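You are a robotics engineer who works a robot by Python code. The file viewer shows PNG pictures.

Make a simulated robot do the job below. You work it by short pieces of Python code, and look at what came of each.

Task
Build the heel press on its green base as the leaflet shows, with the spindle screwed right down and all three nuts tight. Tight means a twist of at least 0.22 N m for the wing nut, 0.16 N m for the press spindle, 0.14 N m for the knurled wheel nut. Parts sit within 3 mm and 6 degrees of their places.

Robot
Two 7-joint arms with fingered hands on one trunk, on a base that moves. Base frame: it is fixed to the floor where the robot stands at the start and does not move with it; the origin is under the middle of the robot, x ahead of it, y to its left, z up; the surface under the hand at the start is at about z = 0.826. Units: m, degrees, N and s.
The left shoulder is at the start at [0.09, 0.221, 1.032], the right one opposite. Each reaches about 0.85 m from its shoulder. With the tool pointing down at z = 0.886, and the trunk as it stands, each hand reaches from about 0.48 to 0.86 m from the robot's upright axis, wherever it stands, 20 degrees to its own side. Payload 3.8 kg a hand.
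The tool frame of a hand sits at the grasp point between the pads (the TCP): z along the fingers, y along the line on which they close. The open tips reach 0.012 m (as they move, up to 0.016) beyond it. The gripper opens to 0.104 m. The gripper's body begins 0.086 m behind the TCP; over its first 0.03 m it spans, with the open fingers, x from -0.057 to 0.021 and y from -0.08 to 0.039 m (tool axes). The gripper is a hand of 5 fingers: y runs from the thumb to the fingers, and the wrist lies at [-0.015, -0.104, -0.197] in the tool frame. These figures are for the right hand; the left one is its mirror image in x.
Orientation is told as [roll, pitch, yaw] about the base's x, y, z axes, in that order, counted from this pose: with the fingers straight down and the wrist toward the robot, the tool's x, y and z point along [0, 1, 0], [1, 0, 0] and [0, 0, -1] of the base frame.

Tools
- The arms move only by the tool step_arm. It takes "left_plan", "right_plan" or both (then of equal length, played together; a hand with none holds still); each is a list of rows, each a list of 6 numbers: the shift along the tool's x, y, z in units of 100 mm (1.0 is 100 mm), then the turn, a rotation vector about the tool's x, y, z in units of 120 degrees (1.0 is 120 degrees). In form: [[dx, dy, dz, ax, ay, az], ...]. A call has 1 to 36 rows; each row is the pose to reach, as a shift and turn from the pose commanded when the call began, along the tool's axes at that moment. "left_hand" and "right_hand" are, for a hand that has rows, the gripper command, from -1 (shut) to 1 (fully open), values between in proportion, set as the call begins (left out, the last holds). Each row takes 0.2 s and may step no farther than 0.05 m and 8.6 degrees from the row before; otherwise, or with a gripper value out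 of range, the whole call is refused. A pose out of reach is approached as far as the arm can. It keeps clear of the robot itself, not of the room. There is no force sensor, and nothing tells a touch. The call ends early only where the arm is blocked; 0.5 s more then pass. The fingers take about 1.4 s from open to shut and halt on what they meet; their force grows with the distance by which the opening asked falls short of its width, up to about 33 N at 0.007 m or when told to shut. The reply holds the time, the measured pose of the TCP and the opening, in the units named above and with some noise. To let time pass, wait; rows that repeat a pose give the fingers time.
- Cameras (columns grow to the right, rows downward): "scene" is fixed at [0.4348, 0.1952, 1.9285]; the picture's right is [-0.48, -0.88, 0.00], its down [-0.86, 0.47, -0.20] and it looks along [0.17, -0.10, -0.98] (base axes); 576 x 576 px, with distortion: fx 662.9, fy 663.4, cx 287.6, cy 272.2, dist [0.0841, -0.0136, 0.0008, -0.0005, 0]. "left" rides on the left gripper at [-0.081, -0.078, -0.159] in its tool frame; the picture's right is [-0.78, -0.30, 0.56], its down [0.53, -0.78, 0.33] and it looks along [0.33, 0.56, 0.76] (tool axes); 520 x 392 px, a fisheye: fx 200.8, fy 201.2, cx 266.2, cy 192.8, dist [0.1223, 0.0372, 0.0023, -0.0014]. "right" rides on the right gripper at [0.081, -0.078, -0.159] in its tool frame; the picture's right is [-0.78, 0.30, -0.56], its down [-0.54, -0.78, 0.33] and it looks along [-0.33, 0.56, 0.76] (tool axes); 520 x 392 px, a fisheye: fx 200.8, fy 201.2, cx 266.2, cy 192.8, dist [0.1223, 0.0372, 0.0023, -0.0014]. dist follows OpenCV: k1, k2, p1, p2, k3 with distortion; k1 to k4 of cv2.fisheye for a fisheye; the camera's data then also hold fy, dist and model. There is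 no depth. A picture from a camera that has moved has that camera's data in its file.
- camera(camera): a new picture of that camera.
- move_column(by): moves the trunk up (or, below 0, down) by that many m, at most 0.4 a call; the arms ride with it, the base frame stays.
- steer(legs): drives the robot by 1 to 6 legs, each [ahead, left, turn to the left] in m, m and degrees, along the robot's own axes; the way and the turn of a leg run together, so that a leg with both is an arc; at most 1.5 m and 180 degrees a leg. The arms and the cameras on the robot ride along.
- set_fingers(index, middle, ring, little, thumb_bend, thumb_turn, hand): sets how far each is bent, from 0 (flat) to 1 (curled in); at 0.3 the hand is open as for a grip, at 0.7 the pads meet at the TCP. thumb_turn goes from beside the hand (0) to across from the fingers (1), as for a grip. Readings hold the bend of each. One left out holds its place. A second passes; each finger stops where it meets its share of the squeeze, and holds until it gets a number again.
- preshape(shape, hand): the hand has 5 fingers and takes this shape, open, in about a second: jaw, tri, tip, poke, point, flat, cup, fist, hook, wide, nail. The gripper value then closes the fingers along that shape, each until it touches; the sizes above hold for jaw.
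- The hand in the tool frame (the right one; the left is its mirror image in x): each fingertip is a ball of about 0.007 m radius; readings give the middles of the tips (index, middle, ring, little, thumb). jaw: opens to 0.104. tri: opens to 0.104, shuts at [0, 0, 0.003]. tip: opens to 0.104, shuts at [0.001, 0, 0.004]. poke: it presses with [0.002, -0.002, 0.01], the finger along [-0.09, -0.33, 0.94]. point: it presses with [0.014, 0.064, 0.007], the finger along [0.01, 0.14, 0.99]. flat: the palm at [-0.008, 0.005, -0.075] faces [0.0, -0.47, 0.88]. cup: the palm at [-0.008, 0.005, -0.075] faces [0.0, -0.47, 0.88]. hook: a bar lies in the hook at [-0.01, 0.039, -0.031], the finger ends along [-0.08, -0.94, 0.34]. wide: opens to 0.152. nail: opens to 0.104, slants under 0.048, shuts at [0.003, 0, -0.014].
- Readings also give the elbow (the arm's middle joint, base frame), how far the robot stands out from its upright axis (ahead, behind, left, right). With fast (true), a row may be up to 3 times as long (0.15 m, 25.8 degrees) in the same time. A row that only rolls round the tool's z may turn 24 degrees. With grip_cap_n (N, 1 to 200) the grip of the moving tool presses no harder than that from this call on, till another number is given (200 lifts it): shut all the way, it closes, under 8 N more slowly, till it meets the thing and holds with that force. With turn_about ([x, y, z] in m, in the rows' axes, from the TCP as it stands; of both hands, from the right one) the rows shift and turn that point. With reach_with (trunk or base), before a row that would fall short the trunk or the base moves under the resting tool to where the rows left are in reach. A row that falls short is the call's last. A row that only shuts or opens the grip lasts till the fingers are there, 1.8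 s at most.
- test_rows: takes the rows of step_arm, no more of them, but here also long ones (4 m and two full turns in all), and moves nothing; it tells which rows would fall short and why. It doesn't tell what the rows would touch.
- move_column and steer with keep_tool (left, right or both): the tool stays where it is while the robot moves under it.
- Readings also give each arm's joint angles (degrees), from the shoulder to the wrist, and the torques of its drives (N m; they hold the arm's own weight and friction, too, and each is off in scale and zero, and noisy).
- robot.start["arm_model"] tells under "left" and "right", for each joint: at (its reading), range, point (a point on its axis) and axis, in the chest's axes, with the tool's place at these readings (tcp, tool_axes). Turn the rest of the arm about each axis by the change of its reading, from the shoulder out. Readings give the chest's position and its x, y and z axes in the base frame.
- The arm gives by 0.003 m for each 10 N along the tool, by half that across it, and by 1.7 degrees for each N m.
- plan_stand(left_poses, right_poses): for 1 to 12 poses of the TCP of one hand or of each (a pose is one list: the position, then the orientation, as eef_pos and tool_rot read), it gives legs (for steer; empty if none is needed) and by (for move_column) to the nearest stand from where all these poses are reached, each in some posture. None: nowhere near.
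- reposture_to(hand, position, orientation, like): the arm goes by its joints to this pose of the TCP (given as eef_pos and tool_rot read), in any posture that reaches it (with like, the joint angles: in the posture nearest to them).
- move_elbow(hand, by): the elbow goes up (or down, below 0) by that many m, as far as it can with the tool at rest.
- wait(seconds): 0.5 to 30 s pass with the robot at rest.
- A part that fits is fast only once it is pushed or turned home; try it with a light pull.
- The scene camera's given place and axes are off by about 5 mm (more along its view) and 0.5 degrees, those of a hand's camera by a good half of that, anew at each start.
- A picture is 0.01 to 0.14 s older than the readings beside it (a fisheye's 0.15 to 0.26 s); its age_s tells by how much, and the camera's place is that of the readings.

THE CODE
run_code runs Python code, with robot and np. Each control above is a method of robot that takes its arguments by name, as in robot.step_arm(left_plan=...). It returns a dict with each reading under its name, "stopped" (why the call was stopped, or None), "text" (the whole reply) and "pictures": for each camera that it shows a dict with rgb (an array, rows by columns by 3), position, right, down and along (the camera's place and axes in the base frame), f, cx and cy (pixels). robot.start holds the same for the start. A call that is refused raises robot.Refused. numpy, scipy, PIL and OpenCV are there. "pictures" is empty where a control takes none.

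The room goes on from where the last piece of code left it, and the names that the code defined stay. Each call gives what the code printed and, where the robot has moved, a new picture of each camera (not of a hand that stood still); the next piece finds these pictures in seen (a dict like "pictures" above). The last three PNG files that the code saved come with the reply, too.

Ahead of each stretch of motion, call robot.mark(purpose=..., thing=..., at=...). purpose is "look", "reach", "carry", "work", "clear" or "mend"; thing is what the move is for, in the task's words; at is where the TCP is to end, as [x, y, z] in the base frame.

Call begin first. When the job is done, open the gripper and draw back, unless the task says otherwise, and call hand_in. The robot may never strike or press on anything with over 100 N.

Request:
begin()

```text
The code runs in /workdir/runs/start0.
t: 0.0
left_eef_pos: [0.4381, 0.3613, 1.1895]
left_tool_rot: [0.1, -0.1, 0.0]
left_width: 0.1037
left_shape: jaw
left_bend: [0.3, 0.3, 0.3, 0.3, 0.3, 0.97]
left_fingertips: [[-0.0062, 0.058, 0.0026], [0.0114, 0.0584, 0.0037], [0.0281, 0.0595, 0.0002], [0.043, 0.0565, -0.0187], [0.0001, -0.0591, 0.0022]]
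left_joint angles: [135.4, 69.0, -57.5, 96.8, 90.0, -115.2, 27.0]
left_joint torques: [6.39, -5.55, 4.73, -1.3, -0.34, 0.64, -0.06]
left_elbow: [0.1945, 0.4834, 1.1084]
right_eef_pos: [0.4723, -0.1095, 1.207]
right_tool_rot: [0.0, -0.1, 0.0]
right_width: 0.1036
right_shape: jaw
right_bend: [0.3, 0.3, 0.3, 0.3, 0.3, 0.97]
right_fingertips: [[0.0057, 0.0578, 0.0026], [-0.0107, 0.0591, 0.0044], [-0.0282, 0.0582, 0.0001], [-0.0437, 0.0578, -0.0196], [-0.0002, -0.0588, 0.0018]]
right_joint angles: [138.7, 33.0, -62.3, 91.7, -93.6, 115.2, -123.1]
right_joint torques: [13.42, -0.16, 4.5, -2.63, -0.54, -0.45, -0.09]
right_elbow: [0.302, -0.3593, 1.1839]
trunk travel left (down, up): [-0.125, 0.331]
robot x, y, heading: [0.0025, 0.001, -0.2]
stands out: [0.549, 0.316, 0.555, 0.436]
chest position: [0.0535, 0.0009, 1.0424]
chest axes: [[0.9593, 0.0, -0.2825], [0.0, 1.0, -0.0001], [0.2825, 0.0001, 0.9593]]
at 0 s; pictures: scene, right, left
```

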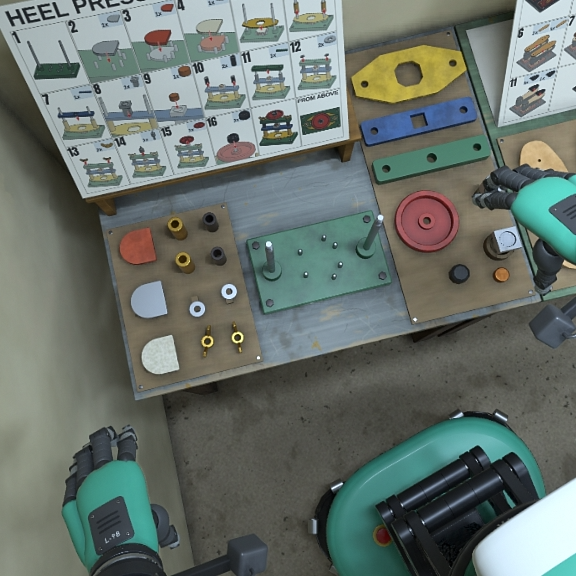

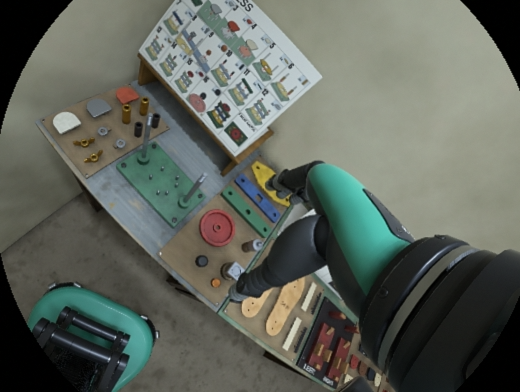

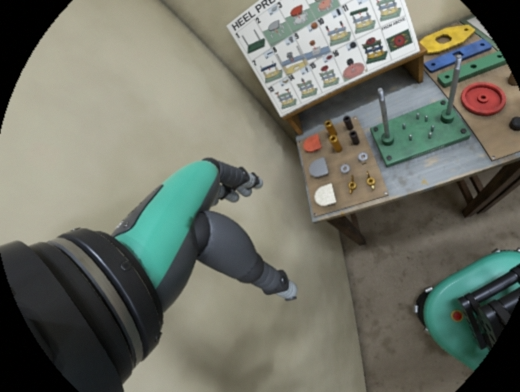

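```python
from PIL import Image
import cv2, os, json
print(robot.start.keys())
p=robot.start['pictures']
for k,v in p.items():
    print(k,{a:(b if a!='rgb' else b.shape) for a,b in v.items()})
print(robot.start['arm_model'])
im=Image.fromarray(p['scene']['rgb'])
im.crop((0,0,360,210)).resize((1800,1050),Image.LANCZOS).save('leaf.png')
im.crop((90,180,400,400)).resize((1550,1100),Image.LANCZOS).save('a.png')
im.crop((330,20,576,340)).resize((1230,1600),Image.LANCZOS).save('b.png')
print(os.getcwd(), os.listdir('.'))
```

```text
dict_keys(['stopped', 'text', 't', 'left_eef_pos', 'left_tool_rot', 'left_width', 'left_shape', 'left_bend', 'left_fingertips', 'left_joint angles', 'left_joint torques', 'left_elbow', 'right_eef_pos', 'right_tool_rot', 'right_width', 'right_shape', 'right_bend', 'right_fingertips', 'right_joint angles', 'right_joint torques', 'right_elbow', 'trunk travel left (down, up)', 'robot x, y, heading', 'stands out', 'chest position', 'chest axes', 'pictures', 'arm_model'])
scene {'position': array([0.4348, 0.1952, 1.9285]), 'right': array([-0.4808, -0.8768,  0.    ]), 'down': array([-0.8593,  0.4711, -0.1993]), 'along': array([ 0.1748, -0.0958, -0.9799]), 'f': 662.9, 'cx': 287.6, 'cy': 272.2, 'fy': 663.4, 'dist': array([ 0.0841, -0.0136,  0.0008, -0.0005,  0.    ]), 'model': 'radial', 'age_s': 0.117, 'rgb': (576, 576, 3)}
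right {'position': array([ 0.3947, -0.0283,  1.3665]), 'right': array([ 0.2979, -0.7753,  0.5569]), 'down': array([-0.7759, -0.5365, -0.3319]), 'along': array([ 0.5561, -0.3332, -0.7614]), 'f': 200.8, 'cx': 266.2, 'cy': 192.8, 'fy': 201.2, 'dist': array([ 0.1223,  0.0372,  0.0023, -0.0014]), 'model': 'fisheye', 'age_s': 0.17, 'rgb': (392, 520, 3)}
left {'position': array([0.3591, 0.2793, 1.348 ]), 'right': array([-0.2964, -0.7769, -0.5554]), 'down': array([-0.7778,  0.5339, -0.3316]), 'along': array([ 0.5542,  0.3338, -0.7626]), 'f': 200.8, 'cx': 266.2, 'cy': 192.8, 'fy': 201.2, 'dist': array([ 0.1223,  0.0372,  0.0023, -0.0014]), 'model': 'fisheye', 'age_s': 0.167, 'rgb': (392, 520, 3)}
{'left': {'at': [135.43, 68.97, -57.54, 96.82, 90.05, -115.17, 27.05], 'range': [[-66.0, 170.0], [-23.0, 147.0], [-147.0, 147.0], [2.0, 144.0], [-164.0, 164.0], [-115.0, 115.0], [-172.0, 172.0]], 'point': [[0.0396, 0.152, 0.0002], [0.0396, 0.221, 0.0002], [0.0617, 0.3028, 0.0226], [0.1182, 0.4846, 0.1026], [0.1407, 0.4678, 0.208], [0.1718, 0.376, 0.4089], [0.2159, 0.376, 0.3761]], 'axis': [[0.0, -1.0, -0.0001], [-0.7126, -0.0001, 0.7016], [-0.2517, -0.9334, -0.2558], [0.9527, -0.1925, -0.235], [-0.139, 0.4116, -0.9007], [-0.271, -0.8906, -0.3651], [-0.803, -0.0001, 0.596]], 'slides': [False, False, False, False, False, False, False], 'tcp': [0.3277, 0.361, 0.2492], 'tool_axes': [[-0.0001, 1.0, 0.0], [0.9592, 0.0001, 0.2826], [0.2826, 0.0, -0.9592]]}, 'right': {'at': [138.66, 32.98, -62.32, 91.69, -93.57, 115.16, -123.07], 'range': [[-66.0, 170.0], [-23.0, 147.0], [-147.0, 147.0], [2.0, 144.0], [-164.0, 164.0], [-115.0, 115.0], [-172.0, 172.0]], 'point': [[0.0396, -0.1522, 0.0002], [0.0396, -0.2212, 0.0002], [0.0882, -0.2689, 0.0554], [0.2005, -0.3582, 0.2039], [0.2119, -0.294, 0.2913], [0.2014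, -0.1248, 0.4363], [0.2456, -0.1248, 0.4035]], 'axis': [[0.0, -1.0, -0.0001], [0.751, 0.0001, -0.6603], [0.5539, -0.5444, 0.6299], [-0.832, -0.3897, 0.3948], [-0.0469, 0.7585, 0.65], [-0.4999, 0.5455, -0.6727], [0.8027, 0.0002, -0.5964]], 'slides': [False, False, False, False, False, False, False], 'tcp': [0.3573, -0.1098, 0.2765], 'tool_axes': [[-0.0003, 1.0, -0.0001], [0.9594, 0.0003, 0.2821], [0.2821, 0.0, -0.9594]]}}
/workdir/runs/start0 ['now.json', '.link', 'leaf.png', '.new', 'a.png', '.mark', '.shown', 'printed.txt', 'pics', 'b.png']
at 0 s; pictures: leaf.png, a.png, b.png
```

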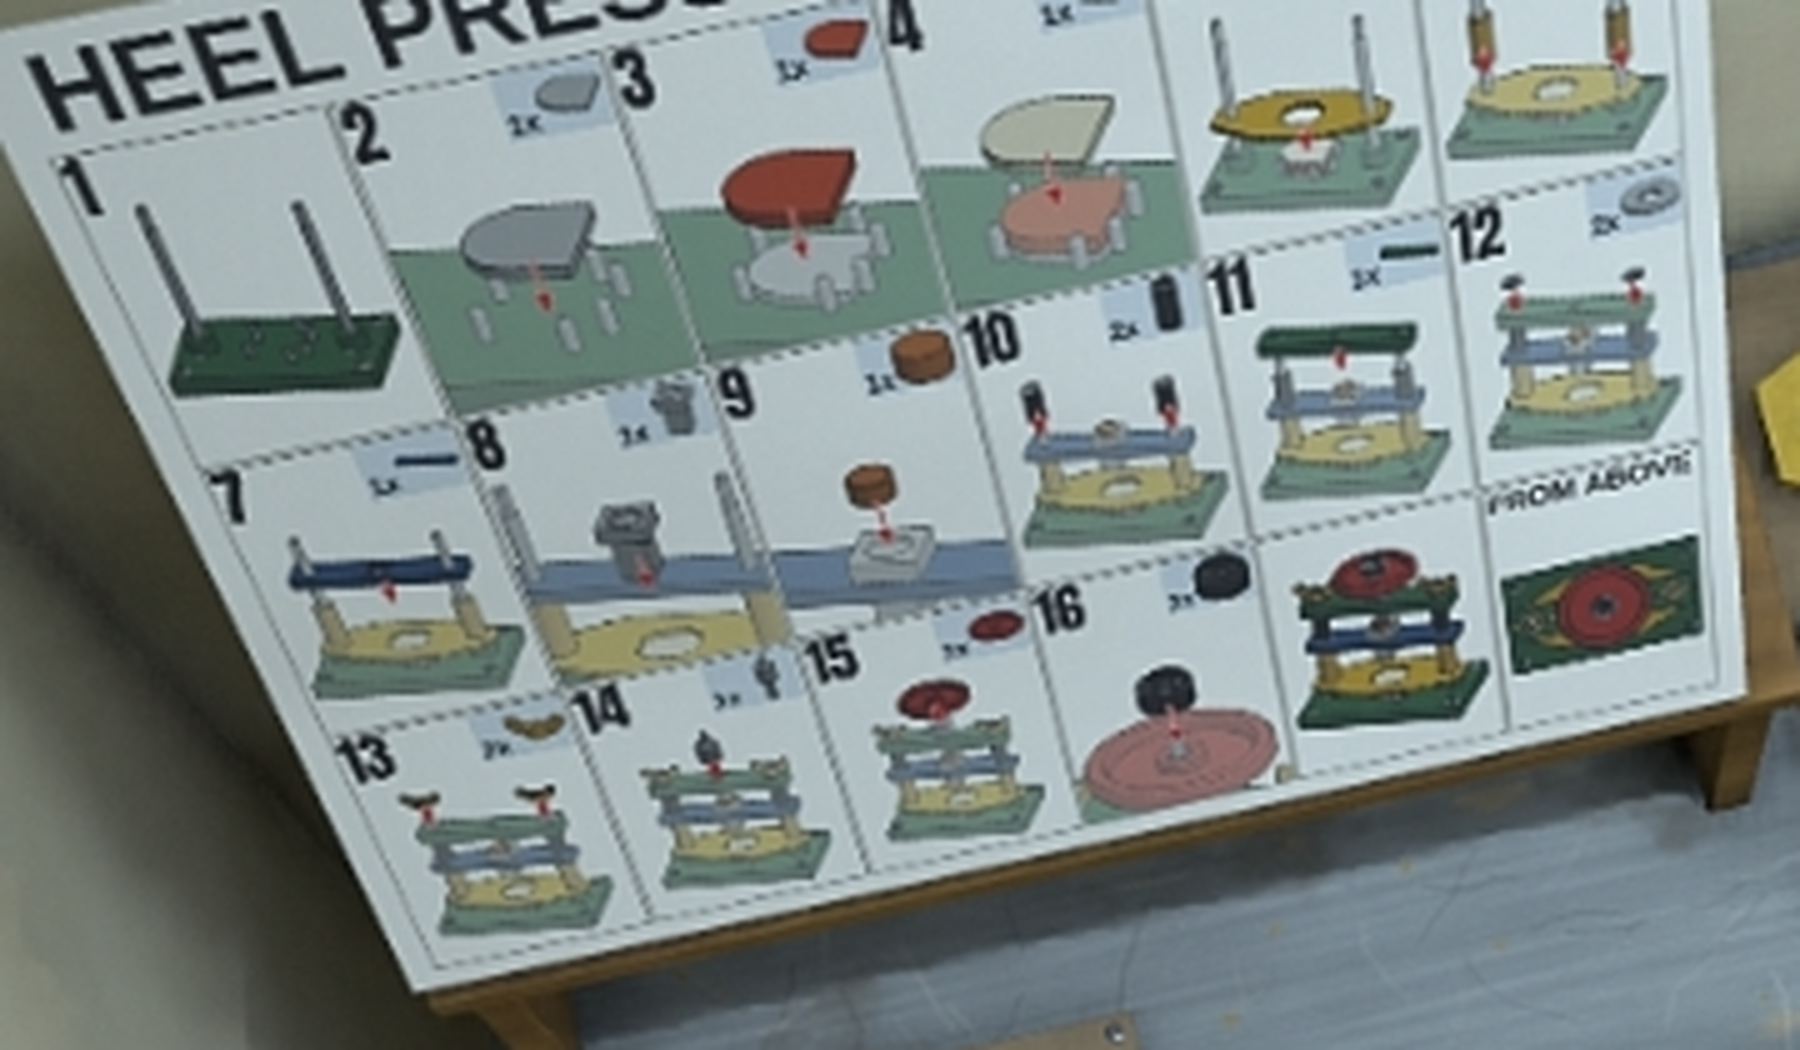

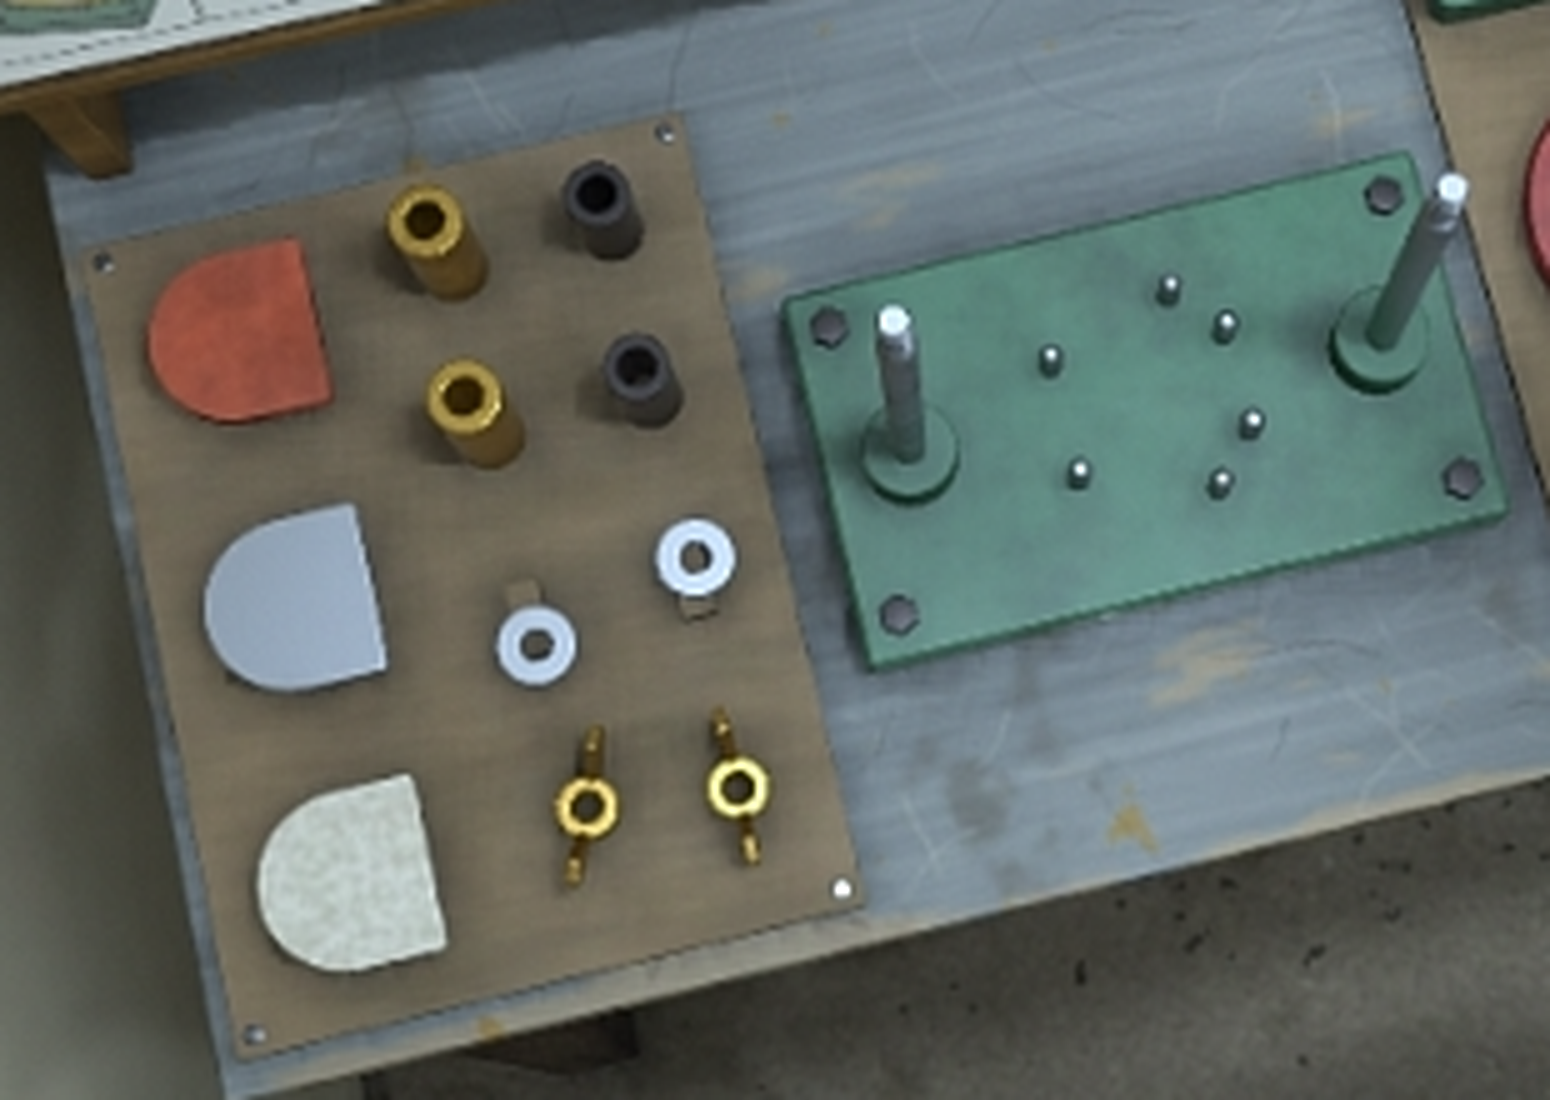

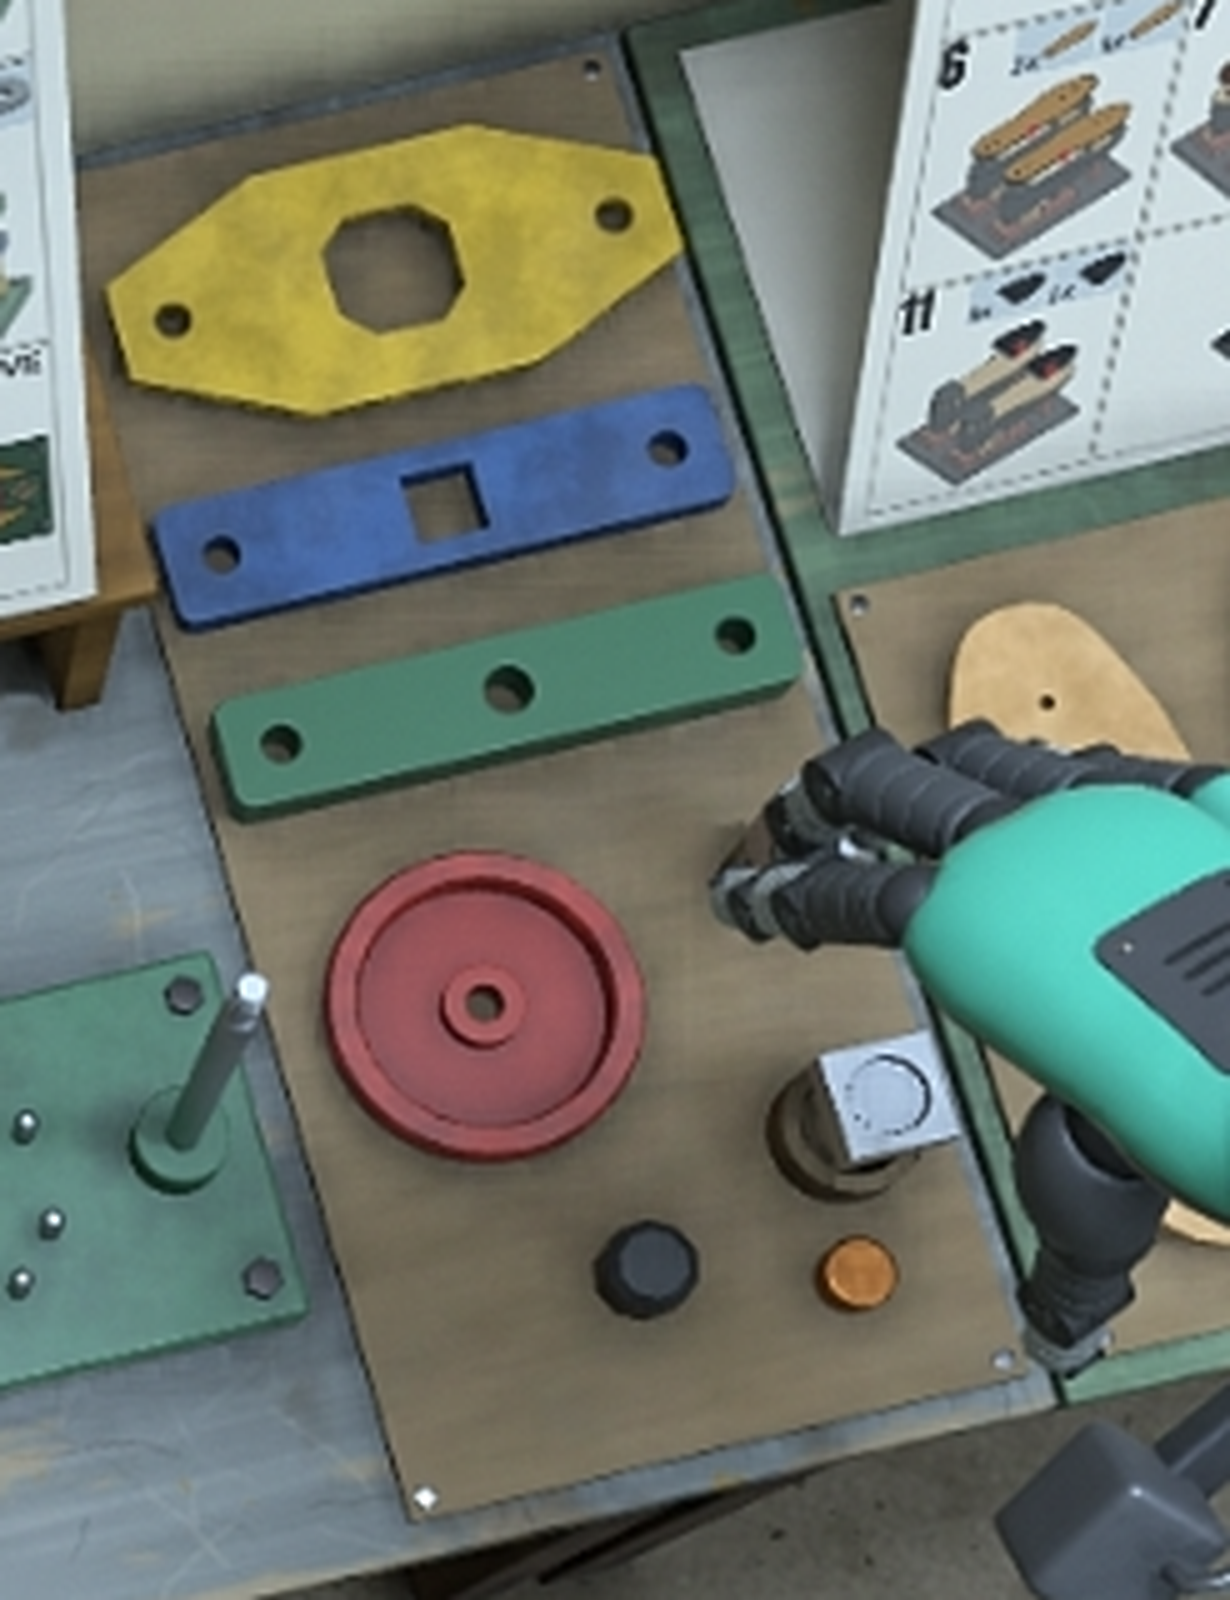

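```python
lib = r'''
import numpy as np, cv2, time
from PIL import Image, ImageDraw
from scipy.spatial.transform import Rotation as Rot
from scipy.optimize import least_squares
def camR(c):
    R=np.array([c['right'],c['down'],c['along']],float)
    u,s,vt=np.linalg.svd(R); return u@vt
def proj(c,P):
    P=np.asarray(P,float); sh=P.shape[:-1]; P=P.reshape(-1,3)
    X=(P-np.asarray(c['position']))@camR(c).T
    d=c['dist']
    if c['model']=='fisheye':
        r=np.hypot(X[:,0],X[:,1]); th=np.arctan2(r,X[:,2])
        td=th*(1+d[0]*th**2+d[1]*th**4+d[2]*th**6+d[3]*th**8)
        s=td/np.maximum(r,1e-12); x=X[:,0]*s; y=X[:,1]*s
    else:
        a=X[:,0]/X[:,2]; b=X[:,1]/X[:,2]; r2=a*a+b*b
        k=1+d[0]*r2+d[1]*r2**2+d[4]*r2**3
        x=a*k+2*d[2]*a*b+d[3]*(r2+2*a*a); y=b*k+d[2]*(r2+2*b*b)+2*d[3]*a*b
    return np.stack([c['f']*x+c['cx'],c['fy']*y+c['cy']],-1).reshape(sh+(2,))
def ray(c,uv):
    uv=np.asarray(uv,float); sh=uv.shape[:-1]; uv=uv.reshape(-1,2)
    x=(uv[:,0]-c['cx'])/c['f']; y=(uv[:,1]-c['cy'])/c['fy']; d=c['dist']
    if c['model']=='fisheye':
        td=np.hypot(x,y); th=td.copy()
        for _ in range(20):
            f=th*(1+d[0]*th**2+d[1]*th**4+d[2]*th**6+d[3]*th**8)-td
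            df=1+3*d[0]*th**2+5*d[1]*th**4+7*d[2]*th**6+9*d[3]*th**8
            th-=f/df
        s=np.sin(th)/np.maximum(td,1e-12); v=np.stack([x*s,y*s,np.cos(th)],-1)
    else:
        a=x.copy(); b=y.copy()
        for _ in range(20):
            r2=a*a+b*b; k=1+d[0]*r2+d[1]*r2**2+d[4]*r2**3
            a=(x-2*d[2]*a*b-d[3]*(r2+2*a*a))/k; b=(y-d[2]*(r2+2*b*b)-2*d[3]*a*b)/k
        v=np.stack([a,b,np.ones_like(a)],-1); v/=np.linalg.norm(v,axis=1)[:,None]
    return (v@camR(c)).reshape(sh+(3,))
def onz(c,uv,z):
    r=ray(c,uv); p=np.asarray(c['position']); t=(z-p[2])/r[...,2]
    return p+r*np.asarray(t)[...,None]
def tri(obs):
    A=np.zeros((3,3)); b=np.zeros(3)
    for c,uv in obs:
        r=ray(c,uv); M=np.eye(3)-np.outer(r,r); A+=M; b+=M@np.asarray(c['position'])
    P=np.linalg.solve(A,b)
    return P,[np.round(proj(c,P)-np.asarray(uv),2) for c,uv in obs]
def zoom(c,box,s,name=None,pts=None,grid=True,gam=1.0):
    x0,y0,x1,y1=[int(v) for v in box]
    rgb=c['rgb'].astype(np.float32)
    W,H=(x1-x0)*s,(y1-y0)*s
    mx=(x0-0.5+(np.arange(W)+0.5)/s).astype(np.float32); my=(y0-0.5+(np.arange(H)+0.5)/s).astype(np.float32)
    MX,MY=np.meshgrid(mx,my)
    o=cv2.remap(rgb,MX,MY,cv2.INTER_CUBIC)
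    o=255*(np.clip(o,0,255)/255)**gam
    im=Image.fromarray(o.astype(np.uint8)); d=ImageDraw.Draw(im)
    f=lambda u,v:((u-x0+0.5)*s-0.5,(v-y0+0.5)*s-0.5)
    if grid:
        st=10 if s>=5 else 20
        for u in range((x0//st+1)*st,x1,st):
            X=f(u,0)[0]; d.line([X,0,X,8],fill=(255,255,0)); d.text((X+2,8),str(u),fill=(255,255,0))
        for v in range((y0//st+1)*st,y1,st):
            Y=f(0,v)[1]; d.line([0,Y,8,Y],fill=(255,255,0)); d.text((10,Y-5),str(v),fill=(255,255,0))
    if pts is not None:
        for q in np.asarray(pts).reshape(-1,2):
            X,Y=f(*q); d.ellipse([X-1.2,Y-1.2,X+1.2,Y+1.2],fill=(255,0,255))
    if name: im.save(name)
    return im
'''
open('lib.py','w').write(lib); exec(lib)
def avg(cam,n=6):
    L=[robot.camera(camera=cam)['pictures'][cam] for _ in range(n)]
    c=dict(L[-1]); c['rgb']=np.mean([l['rgb'].astype(np.float32) for l in L],0)
    for k in ['position','right','down','along']: c[k]=np.mean([l[k] for l in L],0)
    c['sd']=np.std([l['position'] for l in L],0)
    return c
import time
t0=time.time()
S0=avg('scene',12); L0=avg('left',10); R0=avg('right',10)
print(time.time()-t0, L0['sd'])
r=robot.camera(camera='scene'); print(r['text'])
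zoom(L0,(220,0,520,240),6,'a.png'); zoom(R0,(30,0,330,330),5,'b.png')
```

```text
14.463709354400635 [5.55111512e-17 5.55111512e-17 2.22044605e-16]
taken
at 0 s; pictures: a.png, b.png
```

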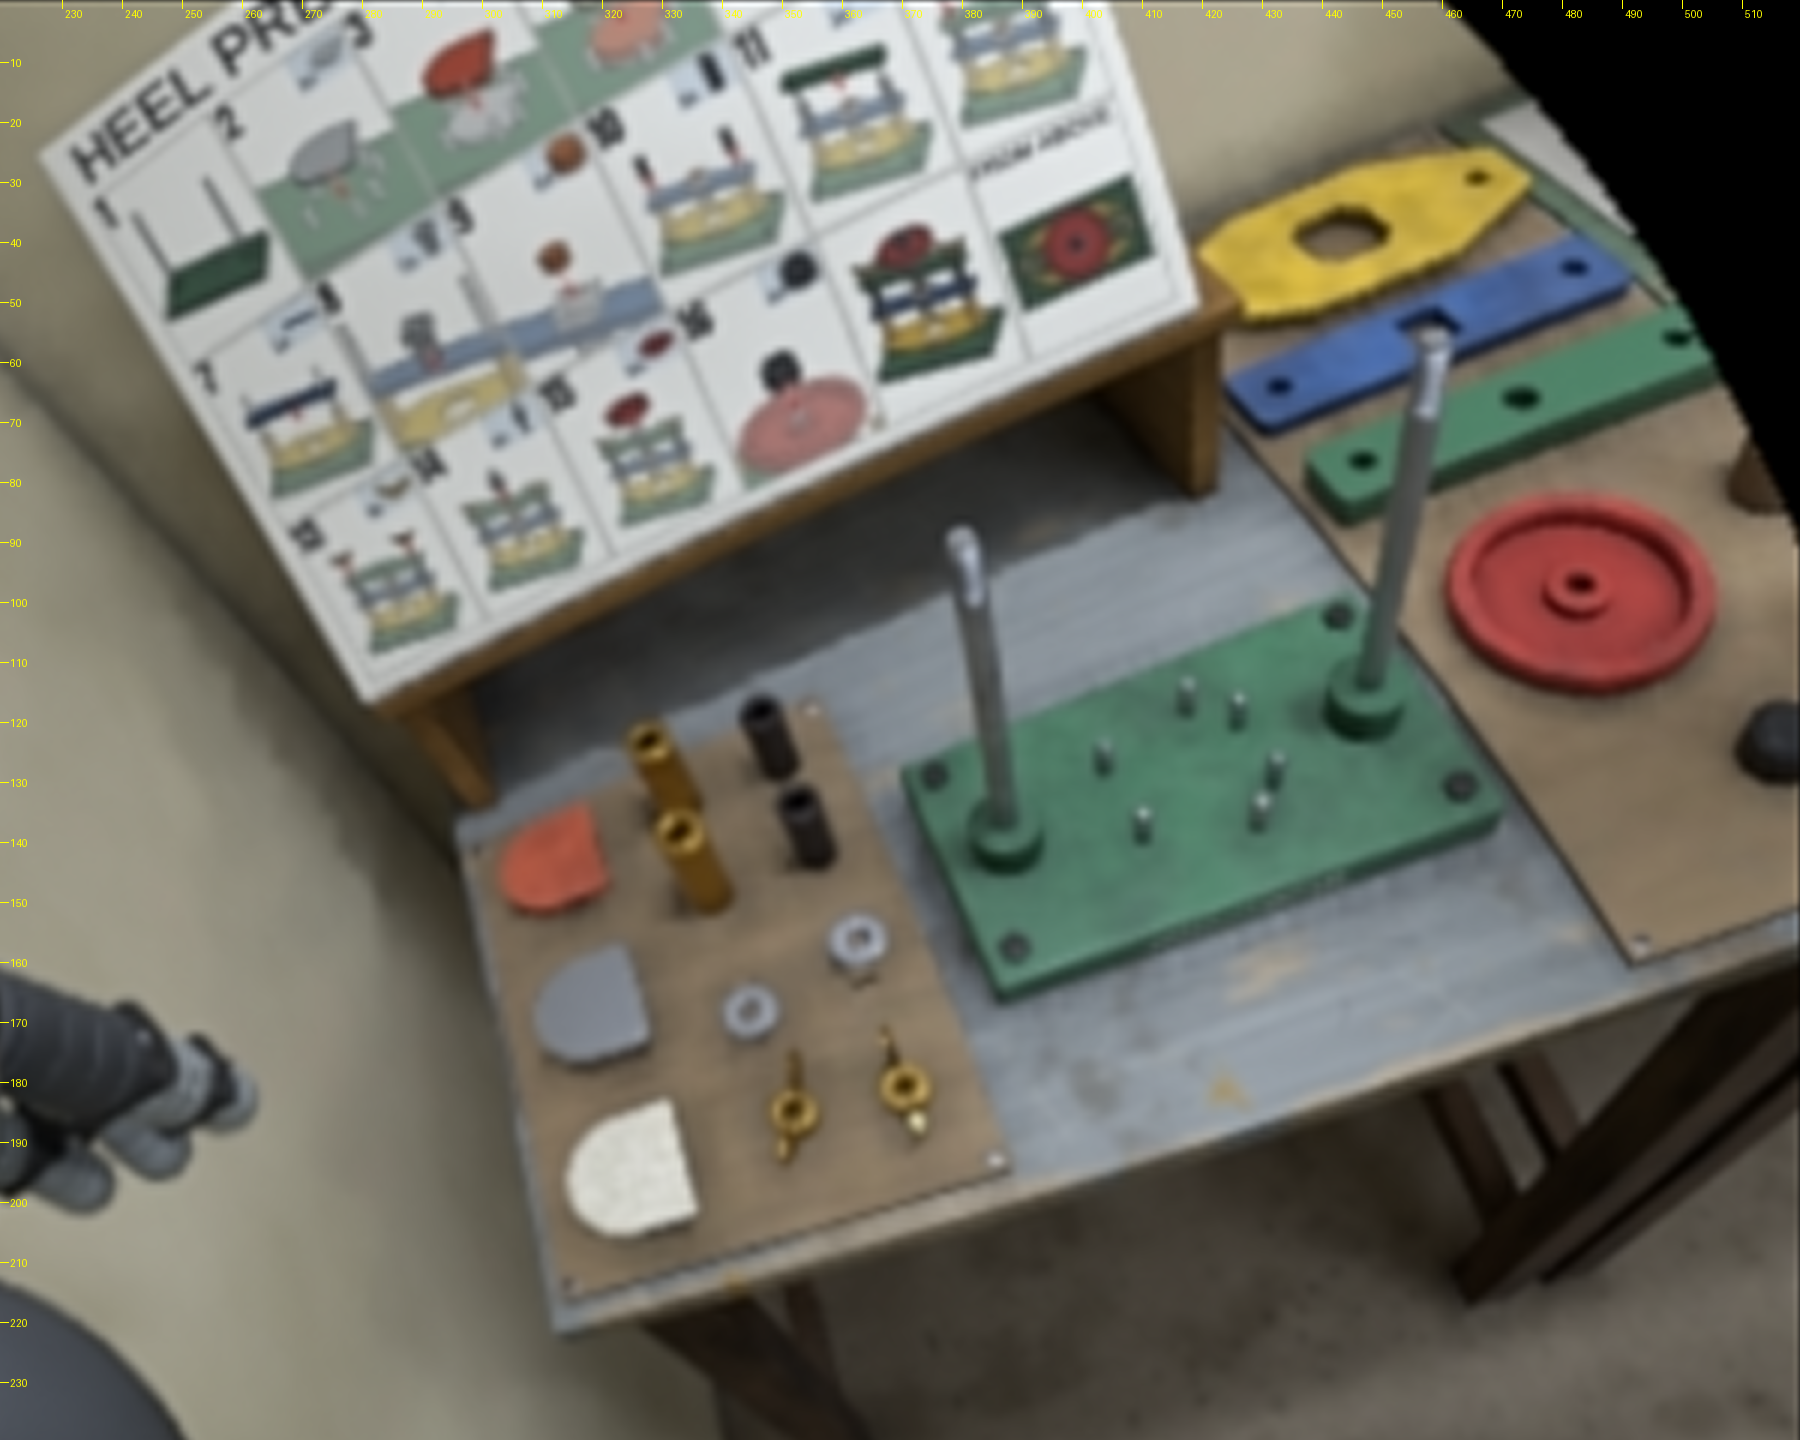

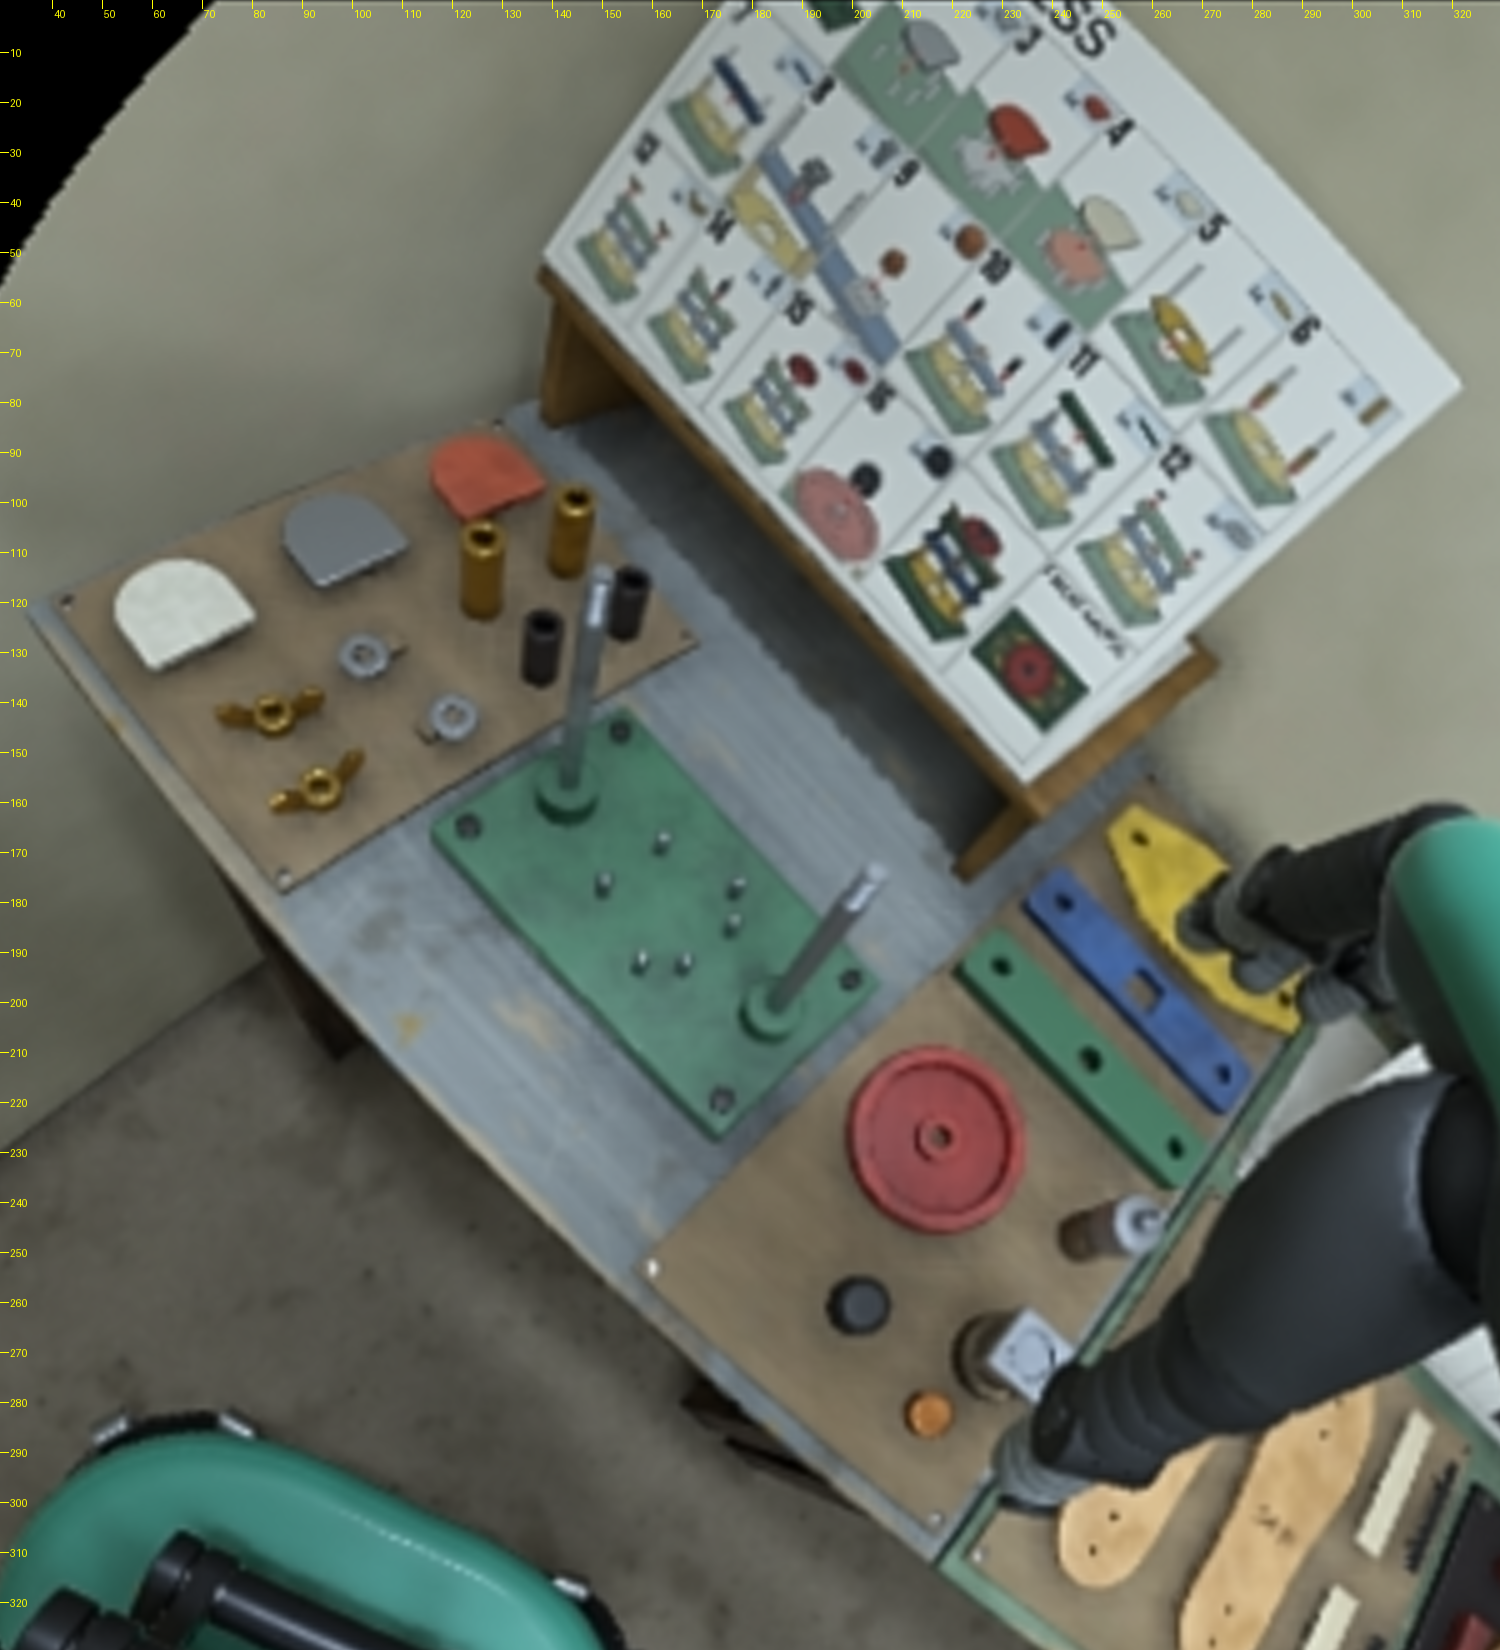

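```python
zoom(S0,(100,195,270,395),8,'a.png'); zoom(S0,(235,195,405,325),10,'b.png'); zoom(S0,(340,25,545,330),6,'c.png')
```

```text
at 0 s; pictures: a.png, b.png, c.png
```

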